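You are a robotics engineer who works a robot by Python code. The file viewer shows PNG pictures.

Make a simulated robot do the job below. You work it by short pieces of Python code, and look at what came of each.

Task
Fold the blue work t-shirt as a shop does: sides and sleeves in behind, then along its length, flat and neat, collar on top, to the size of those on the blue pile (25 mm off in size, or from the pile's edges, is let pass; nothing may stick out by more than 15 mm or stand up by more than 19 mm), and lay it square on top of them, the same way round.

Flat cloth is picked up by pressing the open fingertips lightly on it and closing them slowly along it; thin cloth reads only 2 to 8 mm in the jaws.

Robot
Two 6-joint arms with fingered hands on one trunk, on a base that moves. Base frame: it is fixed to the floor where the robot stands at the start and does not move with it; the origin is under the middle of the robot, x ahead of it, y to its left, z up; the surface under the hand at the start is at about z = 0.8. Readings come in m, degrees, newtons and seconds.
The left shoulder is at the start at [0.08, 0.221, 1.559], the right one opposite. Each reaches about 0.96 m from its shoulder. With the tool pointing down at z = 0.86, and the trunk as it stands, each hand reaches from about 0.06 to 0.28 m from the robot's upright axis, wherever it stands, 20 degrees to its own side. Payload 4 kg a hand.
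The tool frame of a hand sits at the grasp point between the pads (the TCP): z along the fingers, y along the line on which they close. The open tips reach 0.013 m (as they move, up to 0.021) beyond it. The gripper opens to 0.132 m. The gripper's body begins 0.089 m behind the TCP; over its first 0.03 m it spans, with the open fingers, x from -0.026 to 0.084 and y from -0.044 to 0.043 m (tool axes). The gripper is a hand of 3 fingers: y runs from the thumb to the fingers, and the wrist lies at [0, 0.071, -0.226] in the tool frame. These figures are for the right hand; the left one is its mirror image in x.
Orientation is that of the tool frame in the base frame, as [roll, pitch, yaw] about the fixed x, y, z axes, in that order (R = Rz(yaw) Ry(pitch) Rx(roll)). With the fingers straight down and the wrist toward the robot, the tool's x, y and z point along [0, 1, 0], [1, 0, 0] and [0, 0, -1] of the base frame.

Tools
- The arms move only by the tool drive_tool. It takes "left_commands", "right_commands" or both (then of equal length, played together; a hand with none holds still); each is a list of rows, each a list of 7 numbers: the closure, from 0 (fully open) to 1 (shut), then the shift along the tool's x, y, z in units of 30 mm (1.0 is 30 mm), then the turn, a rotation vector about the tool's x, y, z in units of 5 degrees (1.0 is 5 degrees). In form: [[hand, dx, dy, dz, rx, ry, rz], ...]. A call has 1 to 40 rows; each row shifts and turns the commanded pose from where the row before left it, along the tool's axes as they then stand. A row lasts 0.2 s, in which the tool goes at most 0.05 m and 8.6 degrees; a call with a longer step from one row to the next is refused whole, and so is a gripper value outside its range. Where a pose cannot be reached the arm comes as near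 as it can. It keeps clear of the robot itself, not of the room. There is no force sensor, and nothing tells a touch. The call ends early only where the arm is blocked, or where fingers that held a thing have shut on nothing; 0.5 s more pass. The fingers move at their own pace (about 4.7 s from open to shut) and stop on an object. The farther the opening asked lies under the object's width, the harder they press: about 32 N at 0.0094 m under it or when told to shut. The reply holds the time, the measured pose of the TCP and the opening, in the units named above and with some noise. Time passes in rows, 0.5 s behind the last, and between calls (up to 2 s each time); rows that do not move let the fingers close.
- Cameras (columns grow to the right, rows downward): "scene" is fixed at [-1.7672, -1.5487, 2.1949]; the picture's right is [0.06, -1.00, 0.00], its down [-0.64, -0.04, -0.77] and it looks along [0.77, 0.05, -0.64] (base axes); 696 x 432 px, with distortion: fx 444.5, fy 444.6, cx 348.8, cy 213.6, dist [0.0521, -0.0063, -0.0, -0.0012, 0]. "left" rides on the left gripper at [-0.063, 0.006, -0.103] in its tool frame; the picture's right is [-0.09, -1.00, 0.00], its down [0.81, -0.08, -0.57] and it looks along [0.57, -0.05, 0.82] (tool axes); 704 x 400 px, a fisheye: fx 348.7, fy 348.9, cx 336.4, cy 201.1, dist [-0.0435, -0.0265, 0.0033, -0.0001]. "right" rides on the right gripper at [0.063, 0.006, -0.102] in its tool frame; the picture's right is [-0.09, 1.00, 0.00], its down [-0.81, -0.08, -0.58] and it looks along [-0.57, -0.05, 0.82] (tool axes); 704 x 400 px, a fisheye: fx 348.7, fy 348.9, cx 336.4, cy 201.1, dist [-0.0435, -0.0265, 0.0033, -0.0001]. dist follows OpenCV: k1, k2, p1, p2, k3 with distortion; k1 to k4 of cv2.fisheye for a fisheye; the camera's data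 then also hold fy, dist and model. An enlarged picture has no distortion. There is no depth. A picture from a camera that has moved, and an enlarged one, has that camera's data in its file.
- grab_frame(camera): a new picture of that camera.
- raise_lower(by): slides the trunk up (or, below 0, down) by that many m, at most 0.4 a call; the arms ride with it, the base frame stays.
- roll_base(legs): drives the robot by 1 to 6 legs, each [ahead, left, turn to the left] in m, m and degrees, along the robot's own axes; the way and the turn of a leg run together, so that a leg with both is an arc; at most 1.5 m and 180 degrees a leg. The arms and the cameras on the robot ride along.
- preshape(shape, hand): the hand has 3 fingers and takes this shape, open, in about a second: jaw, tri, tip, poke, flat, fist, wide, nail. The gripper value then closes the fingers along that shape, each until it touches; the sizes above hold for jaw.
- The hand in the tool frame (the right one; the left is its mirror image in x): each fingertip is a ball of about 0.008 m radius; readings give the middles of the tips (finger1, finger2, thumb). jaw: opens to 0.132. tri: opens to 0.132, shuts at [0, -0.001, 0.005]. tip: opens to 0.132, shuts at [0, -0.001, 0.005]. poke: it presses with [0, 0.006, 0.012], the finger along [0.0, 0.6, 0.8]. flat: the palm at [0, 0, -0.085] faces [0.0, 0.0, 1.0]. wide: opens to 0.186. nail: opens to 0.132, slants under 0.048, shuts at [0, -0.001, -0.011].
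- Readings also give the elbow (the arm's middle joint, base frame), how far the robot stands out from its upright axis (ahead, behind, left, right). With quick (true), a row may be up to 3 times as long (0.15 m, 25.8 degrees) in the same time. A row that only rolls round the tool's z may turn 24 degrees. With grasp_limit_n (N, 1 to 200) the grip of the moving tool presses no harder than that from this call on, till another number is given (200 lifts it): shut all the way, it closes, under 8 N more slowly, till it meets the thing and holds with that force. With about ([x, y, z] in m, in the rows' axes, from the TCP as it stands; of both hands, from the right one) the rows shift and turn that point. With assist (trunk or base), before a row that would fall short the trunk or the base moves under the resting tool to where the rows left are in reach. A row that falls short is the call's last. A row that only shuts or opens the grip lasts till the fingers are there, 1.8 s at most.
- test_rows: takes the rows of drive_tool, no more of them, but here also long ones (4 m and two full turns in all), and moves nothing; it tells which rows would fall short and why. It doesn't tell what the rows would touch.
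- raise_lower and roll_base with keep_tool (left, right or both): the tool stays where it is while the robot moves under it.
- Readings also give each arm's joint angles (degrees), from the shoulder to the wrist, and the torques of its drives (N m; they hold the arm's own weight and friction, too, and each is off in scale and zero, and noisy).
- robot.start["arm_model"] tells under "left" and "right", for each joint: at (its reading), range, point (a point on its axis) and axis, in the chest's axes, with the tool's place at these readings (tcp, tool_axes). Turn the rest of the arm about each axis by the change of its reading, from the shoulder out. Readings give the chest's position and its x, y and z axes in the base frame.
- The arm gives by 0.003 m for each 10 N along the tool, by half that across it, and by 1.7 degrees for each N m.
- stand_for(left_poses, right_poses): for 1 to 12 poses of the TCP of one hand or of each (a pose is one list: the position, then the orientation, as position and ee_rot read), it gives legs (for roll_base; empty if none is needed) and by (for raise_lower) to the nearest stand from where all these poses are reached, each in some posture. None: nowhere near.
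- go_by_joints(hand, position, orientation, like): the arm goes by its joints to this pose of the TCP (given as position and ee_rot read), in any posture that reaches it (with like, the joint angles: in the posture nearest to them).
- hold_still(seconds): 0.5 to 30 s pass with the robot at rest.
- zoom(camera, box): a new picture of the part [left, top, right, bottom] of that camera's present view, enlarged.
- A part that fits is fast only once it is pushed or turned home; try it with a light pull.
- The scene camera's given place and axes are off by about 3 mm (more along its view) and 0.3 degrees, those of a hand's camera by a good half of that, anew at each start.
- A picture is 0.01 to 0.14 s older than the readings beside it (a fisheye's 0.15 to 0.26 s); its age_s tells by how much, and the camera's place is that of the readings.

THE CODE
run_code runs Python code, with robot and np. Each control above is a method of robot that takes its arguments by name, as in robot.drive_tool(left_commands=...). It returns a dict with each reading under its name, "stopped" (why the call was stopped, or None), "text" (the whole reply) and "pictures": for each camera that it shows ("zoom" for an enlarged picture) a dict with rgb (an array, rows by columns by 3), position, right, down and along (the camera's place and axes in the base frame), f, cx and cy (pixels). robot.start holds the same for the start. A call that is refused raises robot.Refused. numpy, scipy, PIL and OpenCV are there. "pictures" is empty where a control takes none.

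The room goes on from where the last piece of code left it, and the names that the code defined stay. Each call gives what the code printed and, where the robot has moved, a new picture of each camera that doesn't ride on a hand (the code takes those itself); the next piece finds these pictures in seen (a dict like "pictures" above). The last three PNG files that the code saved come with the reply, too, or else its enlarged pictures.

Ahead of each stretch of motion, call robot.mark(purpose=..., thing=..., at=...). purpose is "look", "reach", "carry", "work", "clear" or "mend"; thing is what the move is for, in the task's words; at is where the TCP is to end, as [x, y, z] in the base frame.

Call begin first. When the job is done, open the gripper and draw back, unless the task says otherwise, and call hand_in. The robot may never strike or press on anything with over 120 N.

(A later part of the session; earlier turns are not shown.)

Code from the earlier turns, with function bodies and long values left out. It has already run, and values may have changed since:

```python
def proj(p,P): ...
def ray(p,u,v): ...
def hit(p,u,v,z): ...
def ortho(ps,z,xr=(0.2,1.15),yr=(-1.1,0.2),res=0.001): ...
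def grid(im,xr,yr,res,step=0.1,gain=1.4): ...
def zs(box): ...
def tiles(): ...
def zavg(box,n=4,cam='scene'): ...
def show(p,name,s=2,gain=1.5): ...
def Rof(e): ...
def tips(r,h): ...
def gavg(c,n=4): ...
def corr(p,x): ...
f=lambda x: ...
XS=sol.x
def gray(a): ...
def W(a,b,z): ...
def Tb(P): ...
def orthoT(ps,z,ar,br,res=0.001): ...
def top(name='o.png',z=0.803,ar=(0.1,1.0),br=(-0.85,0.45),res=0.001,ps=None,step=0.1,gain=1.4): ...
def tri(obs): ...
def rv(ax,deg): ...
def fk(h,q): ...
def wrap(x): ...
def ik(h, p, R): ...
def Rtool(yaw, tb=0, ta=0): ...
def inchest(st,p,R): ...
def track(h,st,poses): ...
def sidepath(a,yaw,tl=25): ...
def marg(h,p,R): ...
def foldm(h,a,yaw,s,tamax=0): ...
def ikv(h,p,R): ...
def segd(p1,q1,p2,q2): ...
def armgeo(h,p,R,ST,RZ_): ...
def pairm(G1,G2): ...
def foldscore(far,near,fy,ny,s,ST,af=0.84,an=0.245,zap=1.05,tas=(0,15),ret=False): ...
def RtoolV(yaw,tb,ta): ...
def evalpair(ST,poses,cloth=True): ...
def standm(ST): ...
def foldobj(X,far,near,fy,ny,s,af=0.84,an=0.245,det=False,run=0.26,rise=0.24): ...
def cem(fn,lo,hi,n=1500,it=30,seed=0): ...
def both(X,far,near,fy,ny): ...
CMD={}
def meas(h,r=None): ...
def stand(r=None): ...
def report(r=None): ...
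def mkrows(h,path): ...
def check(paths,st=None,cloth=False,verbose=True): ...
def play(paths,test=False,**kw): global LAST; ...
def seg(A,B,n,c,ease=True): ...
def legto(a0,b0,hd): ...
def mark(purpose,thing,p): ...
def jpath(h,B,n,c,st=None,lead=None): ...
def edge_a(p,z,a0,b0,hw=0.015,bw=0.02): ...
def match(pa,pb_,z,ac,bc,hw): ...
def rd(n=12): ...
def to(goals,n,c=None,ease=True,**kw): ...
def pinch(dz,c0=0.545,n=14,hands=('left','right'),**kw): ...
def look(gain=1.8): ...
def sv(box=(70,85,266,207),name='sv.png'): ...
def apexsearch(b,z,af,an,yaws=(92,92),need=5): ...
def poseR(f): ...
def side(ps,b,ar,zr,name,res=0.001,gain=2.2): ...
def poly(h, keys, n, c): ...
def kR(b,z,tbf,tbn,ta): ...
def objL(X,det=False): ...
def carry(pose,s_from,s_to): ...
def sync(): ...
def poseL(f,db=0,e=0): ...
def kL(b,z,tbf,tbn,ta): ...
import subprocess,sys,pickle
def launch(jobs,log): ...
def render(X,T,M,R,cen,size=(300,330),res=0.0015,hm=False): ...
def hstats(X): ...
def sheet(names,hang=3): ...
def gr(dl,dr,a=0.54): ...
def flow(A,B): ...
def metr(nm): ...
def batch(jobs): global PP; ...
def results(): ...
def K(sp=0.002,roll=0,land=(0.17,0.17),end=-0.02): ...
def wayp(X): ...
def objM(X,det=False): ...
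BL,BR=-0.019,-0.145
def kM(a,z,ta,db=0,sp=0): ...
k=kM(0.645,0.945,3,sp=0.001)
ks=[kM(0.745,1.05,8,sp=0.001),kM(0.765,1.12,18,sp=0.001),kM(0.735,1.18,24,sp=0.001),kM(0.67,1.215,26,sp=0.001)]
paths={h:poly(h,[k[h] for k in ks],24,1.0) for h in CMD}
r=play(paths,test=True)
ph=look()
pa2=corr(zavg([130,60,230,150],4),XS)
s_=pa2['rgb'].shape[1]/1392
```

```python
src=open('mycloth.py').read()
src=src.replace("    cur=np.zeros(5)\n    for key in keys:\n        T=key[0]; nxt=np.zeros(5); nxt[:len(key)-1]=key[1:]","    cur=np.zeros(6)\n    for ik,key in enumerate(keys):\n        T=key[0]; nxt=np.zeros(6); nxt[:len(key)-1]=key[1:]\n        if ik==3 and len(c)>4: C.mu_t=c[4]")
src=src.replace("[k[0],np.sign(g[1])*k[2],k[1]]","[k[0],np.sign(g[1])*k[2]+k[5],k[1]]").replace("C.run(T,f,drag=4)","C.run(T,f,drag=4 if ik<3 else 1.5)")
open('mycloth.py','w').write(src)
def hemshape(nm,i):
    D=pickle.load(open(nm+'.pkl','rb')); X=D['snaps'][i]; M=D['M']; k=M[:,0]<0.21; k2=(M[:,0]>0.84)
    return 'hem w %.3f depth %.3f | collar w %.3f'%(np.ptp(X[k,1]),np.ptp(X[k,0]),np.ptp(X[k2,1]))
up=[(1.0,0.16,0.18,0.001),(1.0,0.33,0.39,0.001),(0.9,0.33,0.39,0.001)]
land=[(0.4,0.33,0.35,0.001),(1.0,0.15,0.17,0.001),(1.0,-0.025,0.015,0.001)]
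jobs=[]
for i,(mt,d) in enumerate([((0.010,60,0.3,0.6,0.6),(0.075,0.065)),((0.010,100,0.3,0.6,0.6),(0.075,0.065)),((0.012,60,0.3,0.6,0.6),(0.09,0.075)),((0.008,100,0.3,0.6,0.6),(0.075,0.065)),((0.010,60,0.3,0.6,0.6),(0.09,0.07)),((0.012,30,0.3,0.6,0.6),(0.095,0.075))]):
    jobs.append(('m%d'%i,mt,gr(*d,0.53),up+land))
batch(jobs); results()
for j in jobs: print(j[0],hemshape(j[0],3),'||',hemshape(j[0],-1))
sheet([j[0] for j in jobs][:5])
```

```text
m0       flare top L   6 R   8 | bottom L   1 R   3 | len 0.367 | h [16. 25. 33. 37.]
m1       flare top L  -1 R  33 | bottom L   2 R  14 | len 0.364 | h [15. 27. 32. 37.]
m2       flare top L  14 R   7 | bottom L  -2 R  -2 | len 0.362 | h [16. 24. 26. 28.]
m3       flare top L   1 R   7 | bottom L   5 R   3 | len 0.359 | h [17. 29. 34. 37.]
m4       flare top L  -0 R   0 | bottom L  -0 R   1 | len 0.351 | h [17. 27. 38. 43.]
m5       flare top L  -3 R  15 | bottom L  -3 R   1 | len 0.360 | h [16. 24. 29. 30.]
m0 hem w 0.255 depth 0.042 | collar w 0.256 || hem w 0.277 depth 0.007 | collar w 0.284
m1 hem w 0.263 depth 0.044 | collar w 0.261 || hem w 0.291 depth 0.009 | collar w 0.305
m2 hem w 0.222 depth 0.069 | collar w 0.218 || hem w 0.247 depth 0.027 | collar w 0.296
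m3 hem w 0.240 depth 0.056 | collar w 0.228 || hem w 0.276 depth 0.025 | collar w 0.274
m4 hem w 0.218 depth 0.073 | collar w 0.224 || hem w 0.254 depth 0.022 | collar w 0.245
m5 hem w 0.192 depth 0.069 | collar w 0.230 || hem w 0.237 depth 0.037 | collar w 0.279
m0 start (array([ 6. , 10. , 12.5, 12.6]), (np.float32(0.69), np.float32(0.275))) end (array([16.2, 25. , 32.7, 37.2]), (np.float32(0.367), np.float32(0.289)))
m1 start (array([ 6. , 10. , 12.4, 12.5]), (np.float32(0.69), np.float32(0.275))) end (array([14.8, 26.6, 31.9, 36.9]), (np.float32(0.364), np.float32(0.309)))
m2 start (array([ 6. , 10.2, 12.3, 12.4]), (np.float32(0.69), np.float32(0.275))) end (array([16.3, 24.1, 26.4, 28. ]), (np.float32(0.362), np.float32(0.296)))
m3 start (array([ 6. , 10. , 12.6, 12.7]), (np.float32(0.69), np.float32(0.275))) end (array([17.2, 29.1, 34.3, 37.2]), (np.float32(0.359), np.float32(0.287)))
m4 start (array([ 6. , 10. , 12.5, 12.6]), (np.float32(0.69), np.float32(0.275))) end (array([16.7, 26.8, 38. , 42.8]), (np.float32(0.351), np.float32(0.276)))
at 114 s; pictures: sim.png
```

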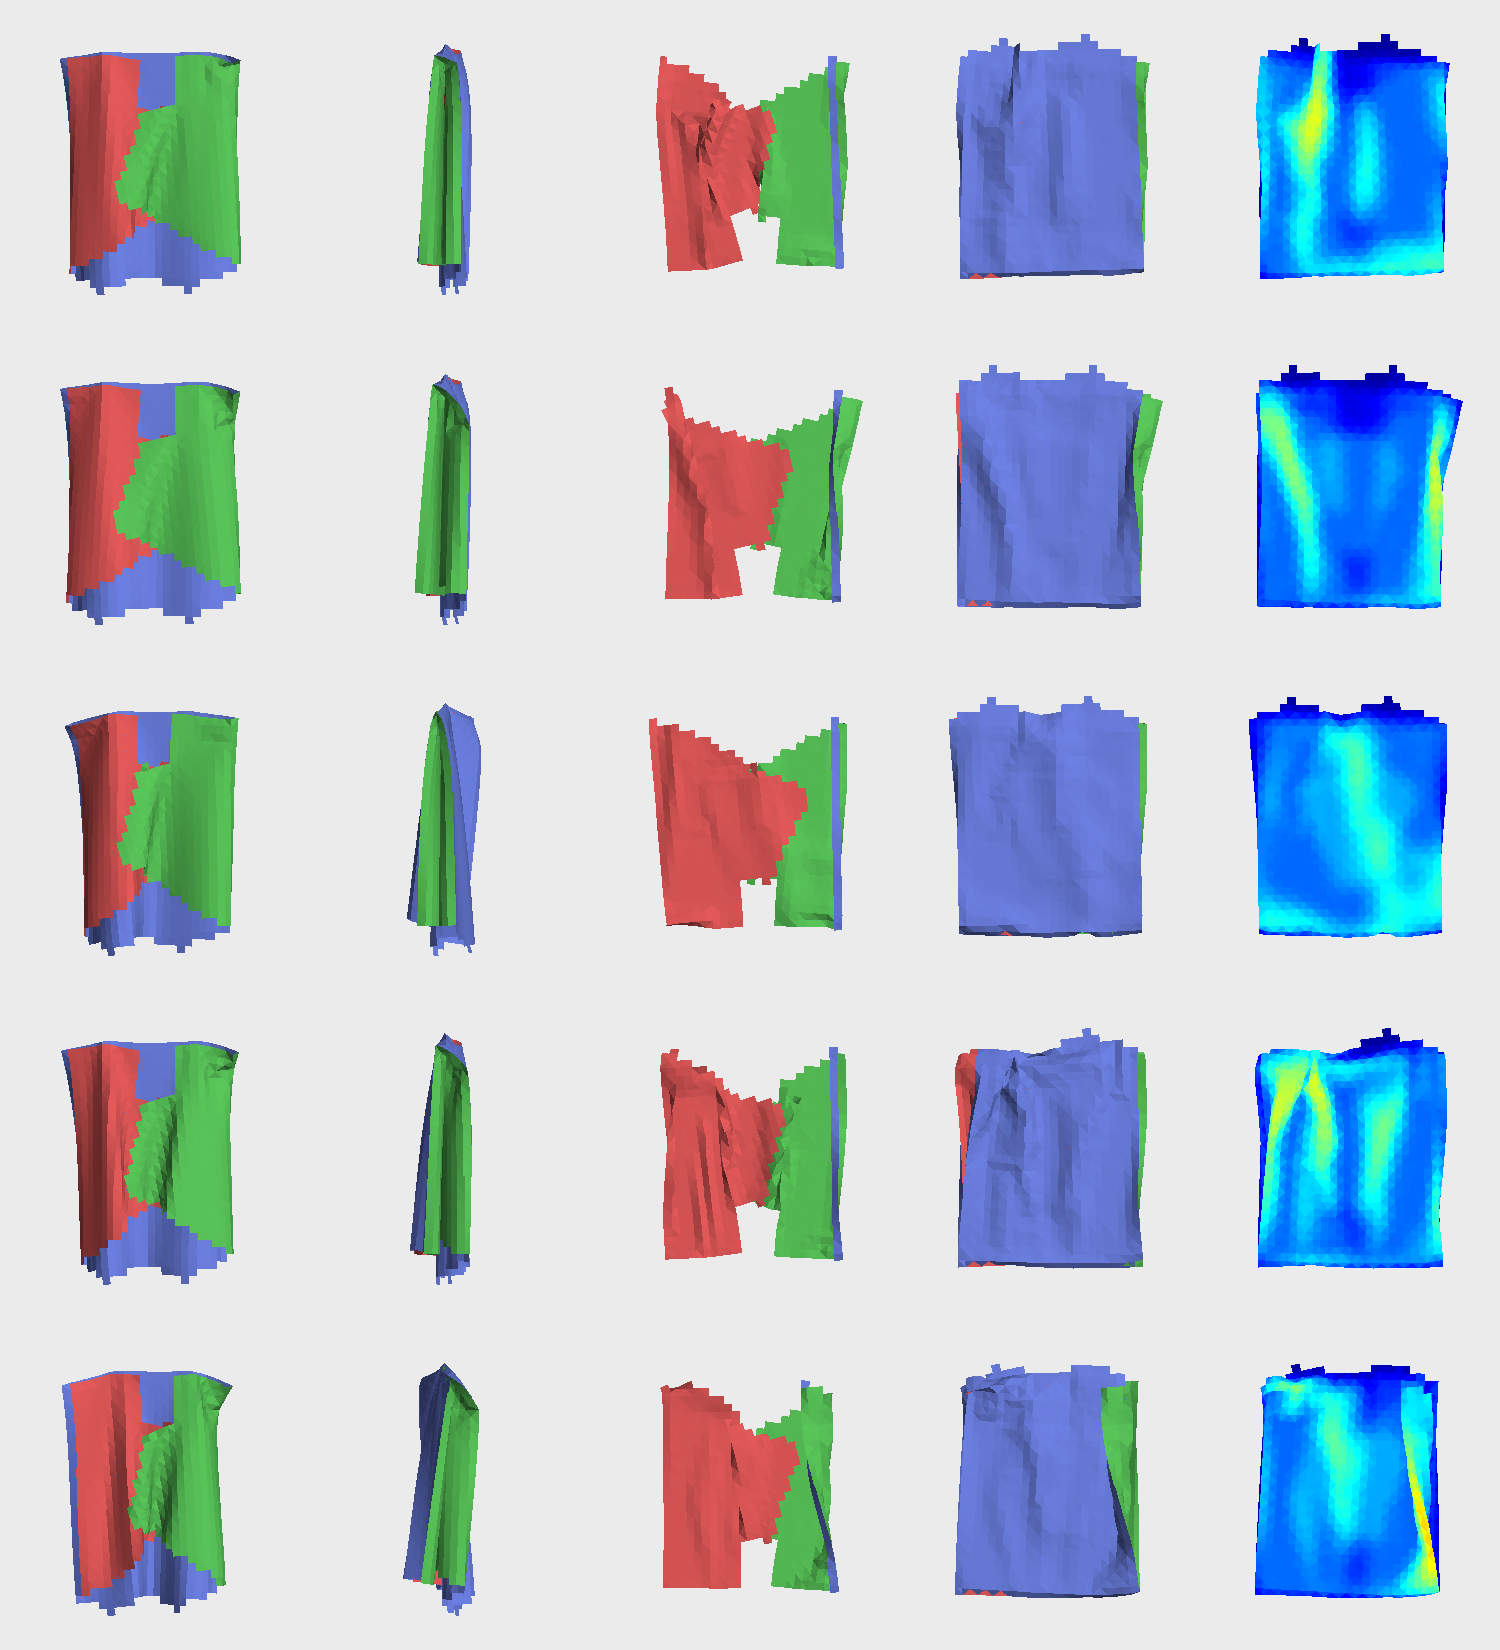

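```python
import inspect
p=sv(box=(60,50,330,218))
ps=look()
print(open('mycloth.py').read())
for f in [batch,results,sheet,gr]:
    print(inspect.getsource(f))
```

```text
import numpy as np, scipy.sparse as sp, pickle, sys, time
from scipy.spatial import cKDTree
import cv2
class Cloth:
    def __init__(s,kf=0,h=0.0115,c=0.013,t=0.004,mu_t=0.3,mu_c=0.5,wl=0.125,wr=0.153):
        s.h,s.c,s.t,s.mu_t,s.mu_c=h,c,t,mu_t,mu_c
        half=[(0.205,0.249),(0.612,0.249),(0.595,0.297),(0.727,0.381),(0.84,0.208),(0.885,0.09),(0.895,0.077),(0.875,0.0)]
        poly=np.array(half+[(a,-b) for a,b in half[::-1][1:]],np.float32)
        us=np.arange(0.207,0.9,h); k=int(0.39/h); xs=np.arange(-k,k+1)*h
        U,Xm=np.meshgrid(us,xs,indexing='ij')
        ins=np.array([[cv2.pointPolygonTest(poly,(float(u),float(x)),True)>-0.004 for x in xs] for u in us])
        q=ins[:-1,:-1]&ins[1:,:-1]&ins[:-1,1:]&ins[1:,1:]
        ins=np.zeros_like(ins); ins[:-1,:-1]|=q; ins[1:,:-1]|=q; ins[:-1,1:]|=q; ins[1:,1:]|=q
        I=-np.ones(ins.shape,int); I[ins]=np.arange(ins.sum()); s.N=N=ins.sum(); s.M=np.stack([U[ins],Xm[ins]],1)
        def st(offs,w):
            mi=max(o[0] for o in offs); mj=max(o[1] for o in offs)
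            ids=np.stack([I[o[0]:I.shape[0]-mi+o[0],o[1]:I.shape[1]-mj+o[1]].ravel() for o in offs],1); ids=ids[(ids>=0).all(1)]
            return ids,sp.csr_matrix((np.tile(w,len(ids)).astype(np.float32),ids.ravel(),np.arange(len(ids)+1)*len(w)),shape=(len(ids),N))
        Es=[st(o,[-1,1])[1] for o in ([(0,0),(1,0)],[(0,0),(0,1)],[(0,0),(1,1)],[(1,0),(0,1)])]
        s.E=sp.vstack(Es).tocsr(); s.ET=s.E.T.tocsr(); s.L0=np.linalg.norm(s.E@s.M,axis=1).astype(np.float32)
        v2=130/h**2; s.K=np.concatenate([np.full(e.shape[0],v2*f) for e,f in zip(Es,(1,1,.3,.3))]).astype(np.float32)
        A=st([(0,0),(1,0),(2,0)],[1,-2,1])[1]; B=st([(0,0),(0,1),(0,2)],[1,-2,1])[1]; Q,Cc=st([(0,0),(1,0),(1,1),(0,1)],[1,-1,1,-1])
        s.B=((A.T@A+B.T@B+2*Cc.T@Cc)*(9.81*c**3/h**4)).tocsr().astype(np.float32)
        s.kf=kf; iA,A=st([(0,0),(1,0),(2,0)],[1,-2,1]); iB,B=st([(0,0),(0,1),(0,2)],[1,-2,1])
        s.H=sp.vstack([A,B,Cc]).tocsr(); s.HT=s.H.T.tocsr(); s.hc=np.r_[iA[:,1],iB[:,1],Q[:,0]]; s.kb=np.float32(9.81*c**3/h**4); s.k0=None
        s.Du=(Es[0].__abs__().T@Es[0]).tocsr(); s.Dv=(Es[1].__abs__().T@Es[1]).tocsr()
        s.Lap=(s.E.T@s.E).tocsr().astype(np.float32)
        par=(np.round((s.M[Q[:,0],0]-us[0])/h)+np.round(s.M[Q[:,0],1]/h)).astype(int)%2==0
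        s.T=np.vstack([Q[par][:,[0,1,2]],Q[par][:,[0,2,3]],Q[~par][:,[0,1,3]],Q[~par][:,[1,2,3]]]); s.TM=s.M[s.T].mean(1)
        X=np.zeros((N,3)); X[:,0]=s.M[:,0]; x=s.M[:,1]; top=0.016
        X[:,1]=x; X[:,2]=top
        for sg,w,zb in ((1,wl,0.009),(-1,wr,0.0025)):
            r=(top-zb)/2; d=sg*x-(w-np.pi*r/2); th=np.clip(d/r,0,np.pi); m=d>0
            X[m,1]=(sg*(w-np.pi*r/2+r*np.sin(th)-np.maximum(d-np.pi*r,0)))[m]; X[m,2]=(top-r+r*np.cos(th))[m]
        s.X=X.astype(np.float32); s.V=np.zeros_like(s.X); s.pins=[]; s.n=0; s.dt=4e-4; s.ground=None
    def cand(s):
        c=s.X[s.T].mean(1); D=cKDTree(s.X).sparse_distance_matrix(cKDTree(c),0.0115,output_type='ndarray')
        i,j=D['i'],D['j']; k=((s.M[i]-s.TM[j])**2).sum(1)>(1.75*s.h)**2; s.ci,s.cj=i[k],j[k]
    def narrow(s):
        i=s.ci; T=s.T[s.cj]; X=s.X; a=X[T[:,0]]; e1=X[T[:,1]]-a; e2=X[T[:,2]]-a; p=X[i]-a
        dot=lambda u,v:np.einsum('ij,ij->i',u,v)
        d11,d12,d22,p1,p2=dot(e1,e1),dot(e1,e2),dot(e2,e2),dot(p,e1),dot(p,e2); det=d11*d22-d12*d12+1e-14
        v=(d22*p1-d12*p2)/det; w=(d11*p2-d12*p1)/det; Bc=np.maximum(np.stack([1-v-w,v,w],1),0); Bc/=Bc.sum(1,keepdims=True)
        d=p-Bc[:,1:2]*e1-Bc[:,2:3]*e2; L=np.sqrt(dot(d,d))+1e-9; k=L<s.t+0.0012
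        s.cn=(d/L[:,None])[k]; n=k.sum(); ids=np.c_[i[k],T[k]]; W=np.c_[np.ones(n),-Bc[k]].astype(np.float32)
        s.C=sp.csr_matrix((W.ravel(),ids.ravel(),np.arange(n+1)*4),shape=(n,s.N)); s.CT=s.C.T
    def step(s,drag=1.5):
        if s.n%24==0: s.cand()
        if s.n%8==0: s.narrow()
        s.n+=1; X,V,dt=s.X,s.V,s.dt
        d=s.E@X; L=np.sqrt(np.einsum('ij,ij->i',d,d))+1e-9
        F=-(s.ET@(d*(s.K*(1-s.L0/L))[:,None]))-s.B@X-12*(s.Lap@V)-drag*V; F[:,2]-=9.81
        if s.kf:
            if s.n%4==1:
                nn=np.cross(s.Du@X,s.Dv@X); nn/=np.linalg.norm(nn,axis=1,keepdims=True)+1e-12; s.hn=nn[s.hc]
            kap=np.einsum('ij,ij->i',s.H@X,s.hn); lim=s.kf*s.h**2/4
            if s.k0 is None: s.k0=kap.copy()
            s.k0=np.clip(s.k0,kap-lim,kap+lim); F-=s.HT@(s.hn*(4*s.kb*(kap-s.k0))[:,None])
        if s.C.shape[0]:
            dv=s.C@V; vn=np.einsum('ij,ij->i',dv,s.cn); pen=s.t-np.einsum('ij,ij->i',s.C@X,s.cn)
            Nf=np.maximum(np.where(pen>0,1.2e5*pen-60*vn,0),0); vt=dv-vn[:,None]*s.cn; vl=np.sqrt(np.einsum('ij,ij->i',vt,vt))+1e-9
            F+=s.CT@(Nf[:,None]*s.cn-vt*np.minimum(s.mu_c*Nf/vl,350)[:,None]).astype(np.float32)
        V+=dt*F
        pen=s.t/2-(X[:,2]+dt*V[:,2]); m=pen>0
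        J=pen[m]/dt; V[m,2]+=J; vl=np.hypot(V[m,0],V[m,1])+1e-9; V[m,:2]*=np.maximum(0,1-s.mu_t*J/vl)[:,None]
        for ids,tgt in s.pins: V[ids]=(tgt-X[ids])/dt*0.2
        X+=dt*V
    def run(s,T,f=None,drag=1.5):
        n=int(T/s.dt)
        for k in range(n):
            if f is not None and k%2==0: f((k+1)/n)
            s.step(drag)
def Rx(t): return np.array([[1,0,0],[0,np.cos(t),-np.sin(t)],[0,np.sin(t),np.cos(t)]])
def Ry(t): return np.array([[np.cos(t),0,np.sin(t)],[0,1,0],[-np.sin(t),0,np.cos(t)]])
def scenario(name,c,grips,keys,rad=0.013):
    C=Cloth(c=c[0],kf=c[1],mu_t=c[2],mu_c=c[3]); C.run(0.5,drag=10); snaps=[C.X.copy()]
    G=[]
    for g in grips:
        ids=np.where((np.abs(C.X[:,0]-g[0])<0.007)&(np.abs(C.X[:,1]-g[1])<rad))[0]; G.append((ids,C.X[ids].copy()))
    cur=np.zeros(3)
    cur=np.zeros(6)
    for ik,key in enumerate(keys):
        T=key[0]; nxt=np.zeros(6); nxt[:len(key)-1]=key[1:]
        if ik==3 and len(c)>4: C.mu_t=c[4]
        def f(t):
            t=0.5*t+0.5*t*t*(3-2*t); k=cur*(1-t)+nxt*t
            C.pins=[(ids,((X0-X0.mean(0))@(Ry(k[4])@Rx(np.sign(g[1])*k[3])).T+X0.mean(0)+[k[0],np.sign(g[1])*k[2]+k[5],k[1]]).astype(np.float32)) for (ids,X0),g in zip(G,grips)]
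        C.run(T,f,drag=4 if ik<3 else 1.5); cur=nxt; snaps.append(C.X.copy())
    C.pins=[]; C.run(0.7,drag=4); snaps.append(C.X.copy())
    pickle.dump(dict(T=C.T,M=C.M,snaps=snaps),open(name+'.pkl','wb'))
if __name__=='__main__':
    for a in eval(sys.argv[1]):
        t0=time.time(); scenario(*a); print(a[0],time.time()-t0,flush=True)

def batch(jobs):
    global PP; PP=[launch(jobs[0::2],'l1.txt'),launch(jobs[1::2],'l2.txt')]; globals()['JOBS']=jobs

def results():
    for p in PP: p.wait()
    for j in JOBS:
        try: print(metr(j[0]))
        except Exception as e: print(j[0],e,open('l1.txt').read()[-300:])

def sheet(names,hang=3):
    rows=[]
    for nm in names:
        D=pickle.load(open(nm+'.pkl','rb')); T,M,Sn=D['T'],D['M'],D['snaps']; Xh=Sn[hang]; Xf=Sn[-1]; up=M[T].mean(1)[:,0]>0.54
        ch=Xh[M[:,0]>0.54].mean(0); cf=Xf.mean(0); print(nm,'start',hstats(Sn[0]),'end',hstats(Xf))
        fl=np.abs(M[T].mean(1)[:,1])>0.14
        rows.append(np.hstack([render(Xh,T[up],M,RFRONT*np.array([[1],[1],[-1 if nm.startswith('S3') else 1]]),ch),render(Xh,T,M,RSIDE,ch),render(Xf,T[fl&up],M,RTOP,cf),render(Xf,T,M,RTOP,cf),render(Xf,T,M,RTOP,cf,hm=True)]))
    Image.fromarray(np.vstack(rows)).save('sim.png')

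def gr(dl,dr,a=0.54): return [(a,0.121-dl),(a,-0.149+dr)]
at 114 s; pictures: sv.png, hands.png
```

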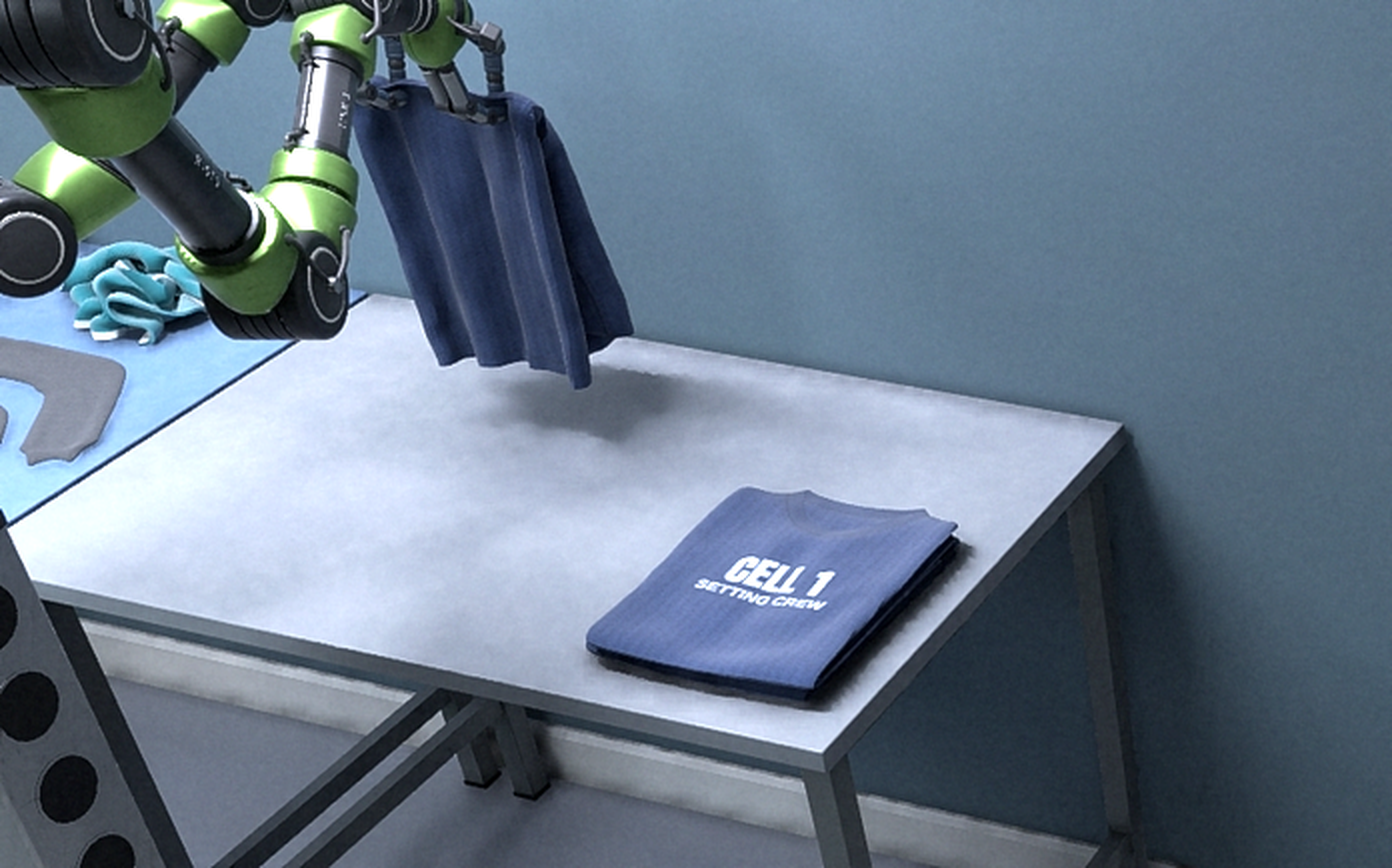

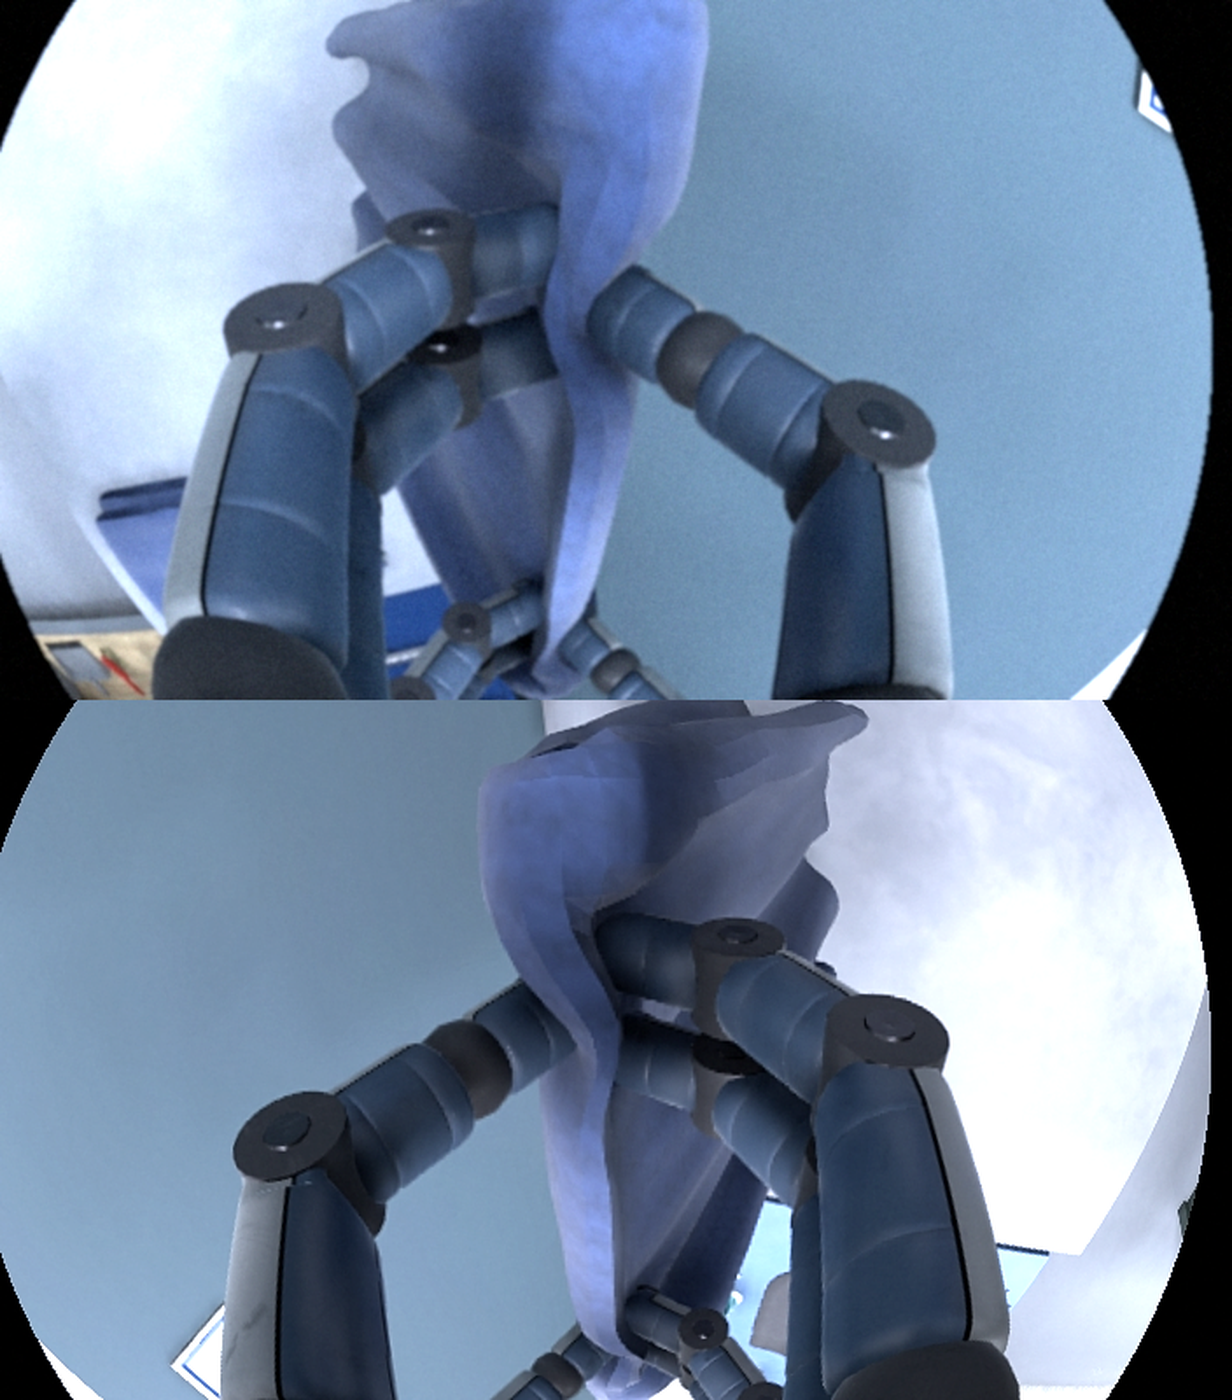

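```python
import time,os
print(os.cpu_count())
for j in JOBS: print(j)
print(open('l1.txt').read())
results()
```

```text
2
('m0', (0.01, 60, 0.3, 0.6, 0.6), [(0.53, 0.046), (0.53, -0.08399999999999999)], [(1.0, 0.16, 0.18, 0.001), (1.0, 0.33, 0.39, 0.001), (0.9, 0.33, 0.39, 0.001), (0.4, 0.33, 0.35, 0.001), (1.0, 0.15, 0.17, 0.001), (1.0, -0.025, 0.015, 0.001)])
('m1', (0.01, 100, 0.3, 0.6, 0.6), [(0.53, 0.046), (0.53, -0.08399999999999999)], [(1.0, 0.16, 0.18, 0.001), (1.0, 0.33, 0.39, 0.001), (0.9, 0.33, 0.39, 0.001), (0.4, 0.33, 0.35, 0.001), (1.0, 0.15, 0.17, 0.001), (1.0, -0.025, 0.015, 0.001)])
('m2', (0.012, 60, 0.3, 0.6, 0.6), [(0.53, 0.031), (0.53, -0.074)], [(1.0, 0.16, 0.18, 0.001), (1.0, 0.33, 0.39, 0.001), (0.9, 0.33, 0.39, 0.001), (0.4, 0.33, 0.35, 0.001), (1.0, 0.15, 0.17, 0.001), (1.0, -0.025, 0.015, 0.001)])
('m3', (0.008, 100, 0.3, 0.6, 0.6), [(0.53, 0.046), (0.53, -0.08399999999999999)], [(1.0, 0.16, 0.18, 0.001), (1.0, 0.33, 0.39, 0.001), (0.9, 0.33, 0.39, 0.001), (0.4, 0.33, 0.35, 0.001), (1.0, 0.15, 0.17, 0.001), (1.0, -0.025, 0.015, 0.001)])
('m4', (0.01, 60, 0.3, 0.6, 0.6), [(0.53, 0.031), (0.53, -0.07899999999999999)], [(1.0, 0.16, 0.18, 0.001), (1.0, 0.33, 0.39, 0.001), (0.9, 0.33, 0.39, 0.001), (0.4, 0.33, 0.35, 0.001), (1.0, 0.15, 0.17, 0.001), (1.0, -0.025, 0.015, 0.001)])
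('m5', (0.012, 30, 0.3, 0.6, 0.6), [(0.53, 0.025999999999999995), (0.53, -0.074)], [(1.0, 0.16, 0.18, 0.001), (1.0, 0.33, 0.39, 0.001), (0.9, 0.33, 0.39, 0.001), (0.4, 0.33, 0.35, 0.001), (1.0, 0.15, 0.17, 0.001), (1.0, -0.025, 0.015, 0.001)])
m0 25.52198362350464
m2 24.50527596473694
m4 24.264317750930786

m0       flare top L   6 R   8 | bottom L   1 R   3 | len 0.367 | h [16. 25. 33. 37.]
m1       flare top L  -1 R  33 | bottom L   2 R  14 | len 0.364 | h [15. 27. 32. 37.]
m2       flare top L  14 R   7 | bottom L  -2 R  -2 | len 0.362 | h [16. 24. 26. 28.]
m3       flare top L   1 R   7 | bottom L   5 R   3 | len 0.359 | h [17. 29. 34. 37.]
m4       flare top L  -0 R   0 | bottom L  -0 R   1 | len 0.351 | h [17. 27. 38. 43.]
m5       flare top L  -3 R  15 | bottom L  -3 R   1 | len 0.360 | h [16. 24. 29. 30.]
at 114 s; pictures: none, as the robot has not moved
```

```python
H3=[(1.0,0.16,0.18,0.001),(1.0,0.33,0.39,0.001),(0.9,0.33,0.39,0.001)]
def lin(p0,p1,n,T,wig=0):
    out=[]
    for i in range(1,n+1):
        t=i/n; out.append((T/n,p0[0]*(1-t)+p1[0]*t,p0[1]*(1-t)+p1[1]*t,0.001,0,0,0 if i==n else wig*(-1)**i))
    return out
V={'pl':[(0.4,0.33,0.35,0.001),(1.0,0.15,0.17,0.001),(1.0,-0.025,0.015,0.001)],
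   'wg':[(0.4,0.33,0.35,0.001)]+lin((0.33,0.35),(0.15,0.17),6,2.0,0.015)+[(1.0,-0.025,0.015,0.001)],
   'qk':[(0.3,0.33,0.35,0.001),(0.6,-0.025,0.015,0.001)],
   'dr':[(0.4,0.33,0.35,0.001),(1.0,0.12,0.18,0.001),(1.0,-0.09,0.015,0.001)],
   'ld':[(0.4,0.33,0.35,0.001),(1.0,0.12,0.2,0.001),(1.0,-0.09,0.1,0.001),(0.8,-0.2,0.015,0.001)]}
jobs=[]
for ci,c in enumerate([(0.01,60,0.3,0.6,0.6),(0.008,100,0.3,0.6,0.6),(0.009,0,0.3,0.6,0.6)]):
    for k,v in V.items(): jobs.append(('n%d%s'%(ci,k),c,gr(0.075,0.065,0.53),H3+v))
batch(jobs)
time.sleep(100); print(open('l1.txt').read())
```

```text
n0pl 26.65903615951538
n0qk 21.266016006469727
n0ld 31.275207996368408
at 114 s; pictures: none, as the robot has not moved
```

```python
time.sleep(90); print(open('l1.txt').read()); print([p.poll() for p in PP])
```

```text
n0pl 26.65903615951538
n0qk 21.266016006469727
n0ld 31.275207996368408
n1wg 30.199658632278442
n1dr 26.414175748825073
n2pl 21.806735038757324
n2qk 17.268924713134766

[None, 0]
at 114 s; pictures: none, as the robot has not moved
```

```python
results(); sheet(['n0pl','n0wg','n0qk','n0dr','n0ld'])
```

```text
n0pl     flare top L   6 R   8 | bottom L   1 R   3 | len 0.367 | h [16. 25. 33. 37.]
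n0wg     flare top L   2 R  12 | bottom L  13 R  12 | len 0.363 | h [17. 25. 30. 35.]
n0qk     flare top L   9 R  14 | bottom L  12 R  -0 | len 0.362 | h [16. 24. 26. 28.]
n0dr     flare top L   8 R  18 | bottom L   0 R   2 | len 0.362 | h [17. 24. 27. 31.]
n0ld     flare top L  14 R   8 | bottom L   7 R   7 | len 0.364 | h [15. 24. 28. 28.]
n1pl     flare top L   1 R   7 | bottom L   5 R   3 | len 0.359 | h [17. 29. 34. 37.]
n1wg     flare top L   9 R   5 | bottom L  12 R   8 | len 0.365 | h [16. 28. 36. 38.]
n1qk     flare top L  -1 R  34 | bottom L   9 R   8 | len 0.354 | h [16. 27. 42. 48.]
n1dr     flare top L  -0 R  13 | bottom L  10 R  16 | len 0.365 | h [16. 24. 28. 28.]
n1ld     flare top L  -0 R  13 | bottom L   6 R  15 | len 0.364 | h [15. 27. 31. 36.]
n2pl     flare top L  -0 R   5 | bottom L   8 R   1 | len 0.364 | h [17. 27. 31. 36.]
n2wg     flare top L  17 R   2 | bottom L   6 R   8 | len 0.354 | h [16. 25. 27. 28.]
n2qk     flare top L  12 R   3 | bottom L  -0 R   4 | len 0.352 | h [17. 26. 31. 34.]
n2dr     flare top L  14 R   0 | bottom L  13 R  13 | len 0.354 | h [14. 23. 27. 29.]
n2ld     flare top L  17 R  -0 | bottom L  13 R  14 | len 0.352 | h [14. 24. 29. 32.]
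n0pl start (array([ 6. , 10. , 12.5, 12.6]), (np.float32(0.69), np.float32(0.275))) end (array([16.2, 25. , 32.7, 37.2]), (np.float32(0.367), np.float32(0.289)))
n0wg start (array([ 6. , 10. , 12.5, 12.6]), (np.float32(0.69), np.float32(0.275))) end (array([17.2, 24.8, 30.5, 35.3]), (np.float32(0.363), np.float32(0.3)))
n0qk start (array([ 6. , 10. , 12.5, 12.6]), (np.float32(0.69), np.float32(0.275))) end (array([15.9, 23.6, 26.4, 27.9]), (np.float32(0.362), np.float32(0.3)))
n0dr start (array([ 6. , 10. , 12.5, 12.6]), (np.float32(0.69), np.float32(0.275))) end (array([17.1, 23.5, 27.3, 30.6]), (np.float32(0.362), np.float32(0.301)))
n0ld start (array([ 6. , 10. , 12.5, 12.6]), (np.float32(0.69), np.float32(0.275))) end (array([14.7, 24.5, 27.7, 28.5]), (np.float32(0.364), np.float32(0.297)))
at 114 s; pictures: sim.png
```

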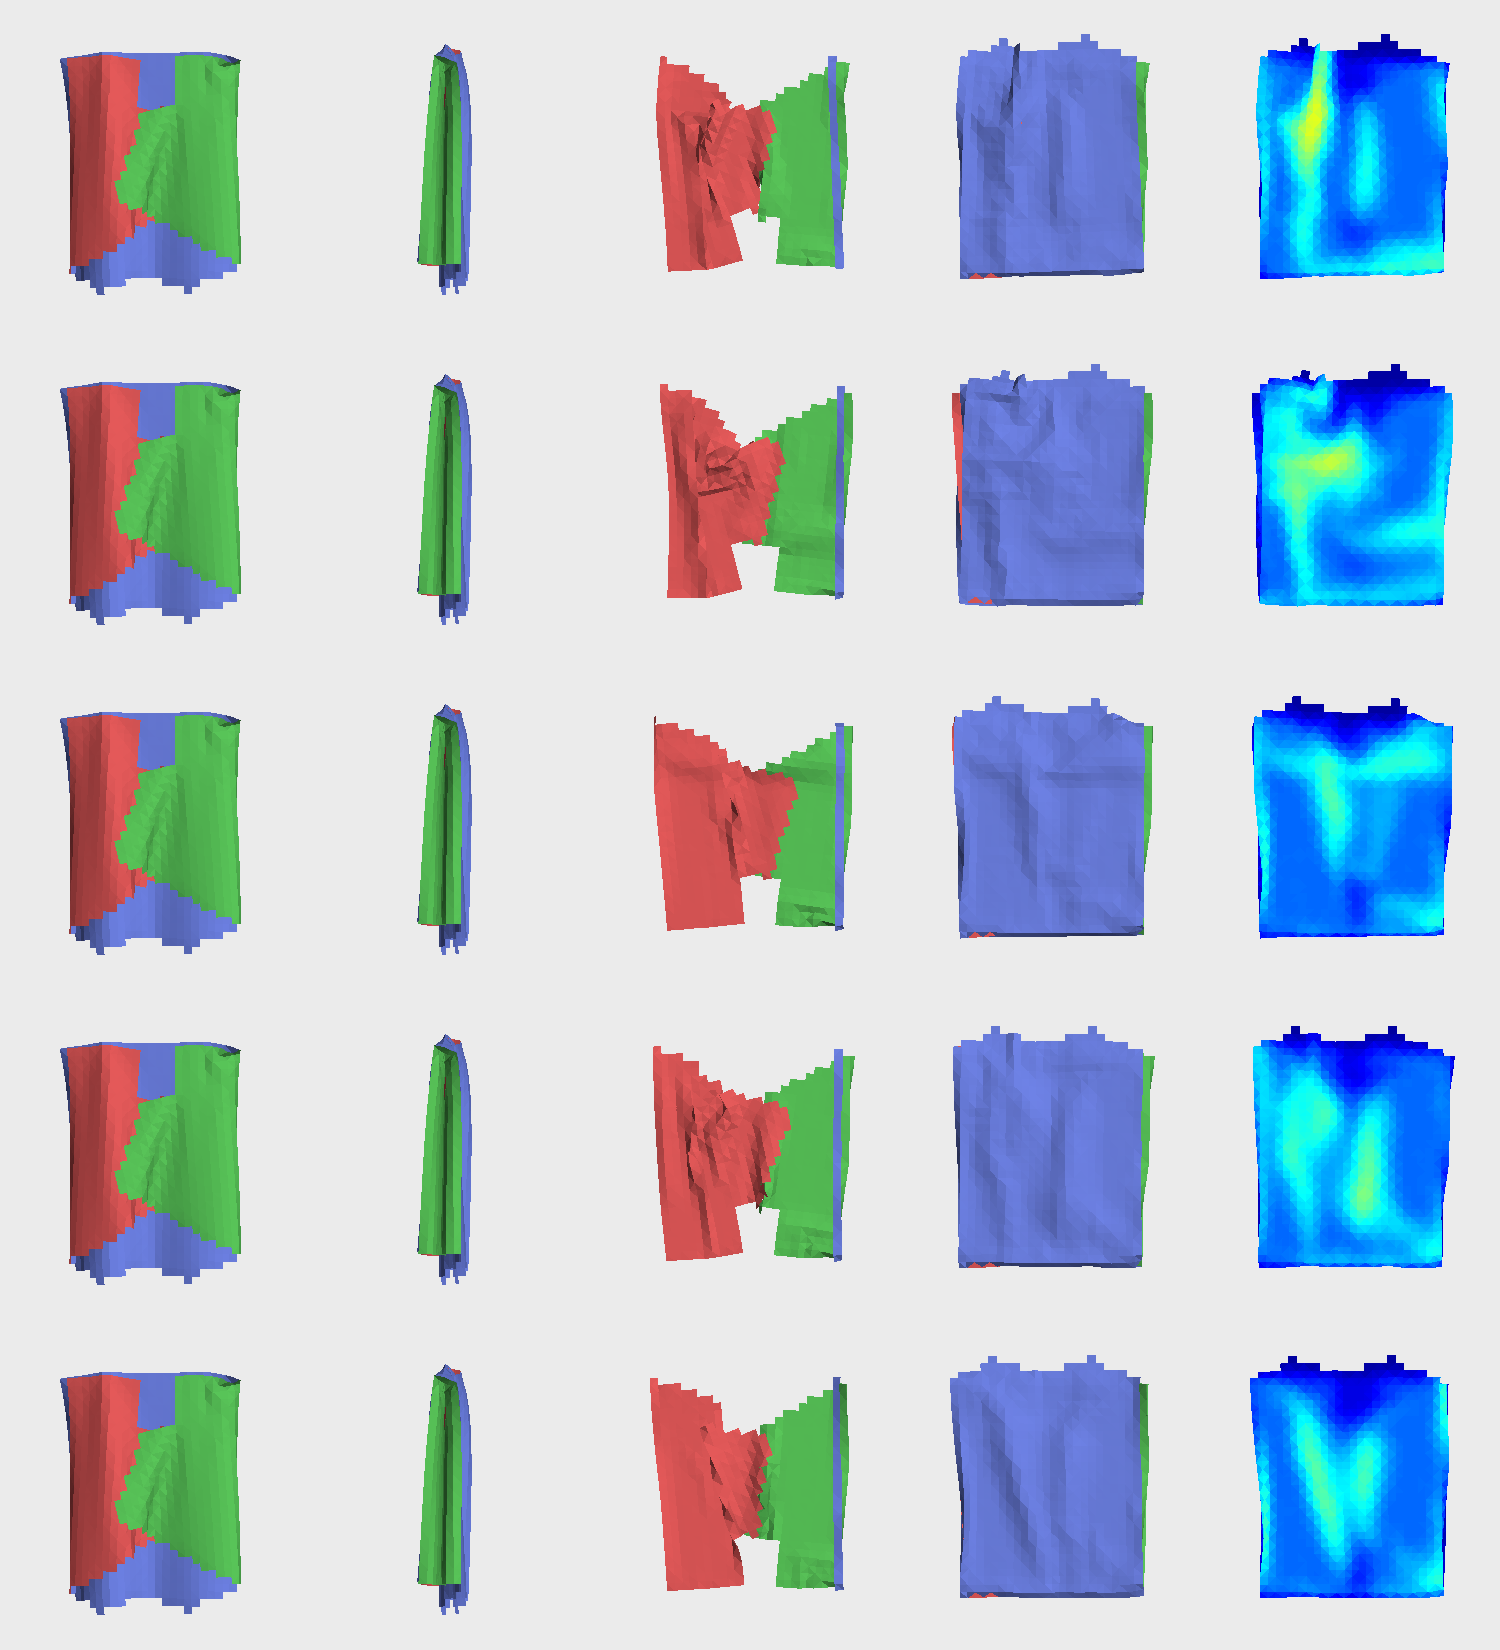

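```python
p=gavg('scene',3); show(p,'full.png',2,1.5)
print(legto(-0.045,-0.565,0.5), stand())
```

```text
[-0.005213222245161749, -0.4815171031472451, -0.5000000000000018] [-0.04609009 -0.08345744  1.          1.5503    ]
at 114 s; pictures: full.png
```

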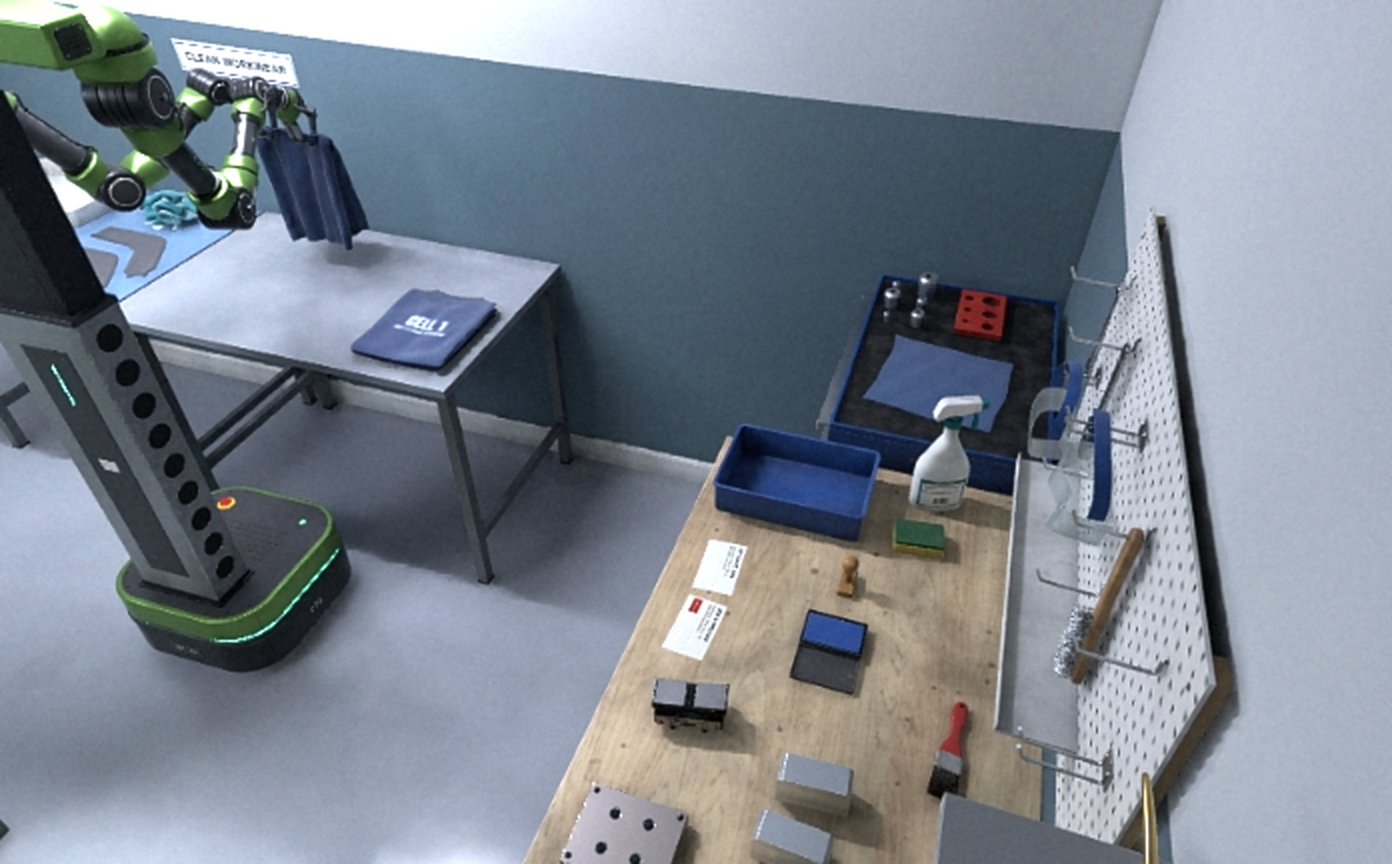

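```python
mark('carry','blue work t-shirt',(0.67,-0.50,1.215))
LAST=robot.roll_base(legs=[legto(-0.045,-0.565,1.0)])
sync(); report()
p=sv(box=(100,50,370,218)); ps=look()
```

```text
t 117.8 stopped None stand [-0.041 -0.566  1.     1.55 ]
left [ 0.6719 -0.502   1.2156] err mm [0. 0. 1.] deg [0. 0. 0.] open 0.0127 tipz [1.2082 1.209  1.2193] q [-19.2, 25.3, 0.0, 99.1, -18.9, -60.9, -163.0] tq [0.06, 18.05, -0.63, 6.14, -0.88, 1.13, -0.13]
right [ 0.6715 -0.6304  1.2163] err mm [0. 0. 1.] deg [0. 0. 0.] open 0.012 tipz [1.2103 1.2096 1.2188] q [-17.7, 24.4, 0.0, 100.7, -19.5, -61.6, -162.8] tq [0.42, 16.7, 1.01, 6.89, -0.43, 0.86, 0.09]
at 119 s; pictures: scene, sv.png, hands.png
```

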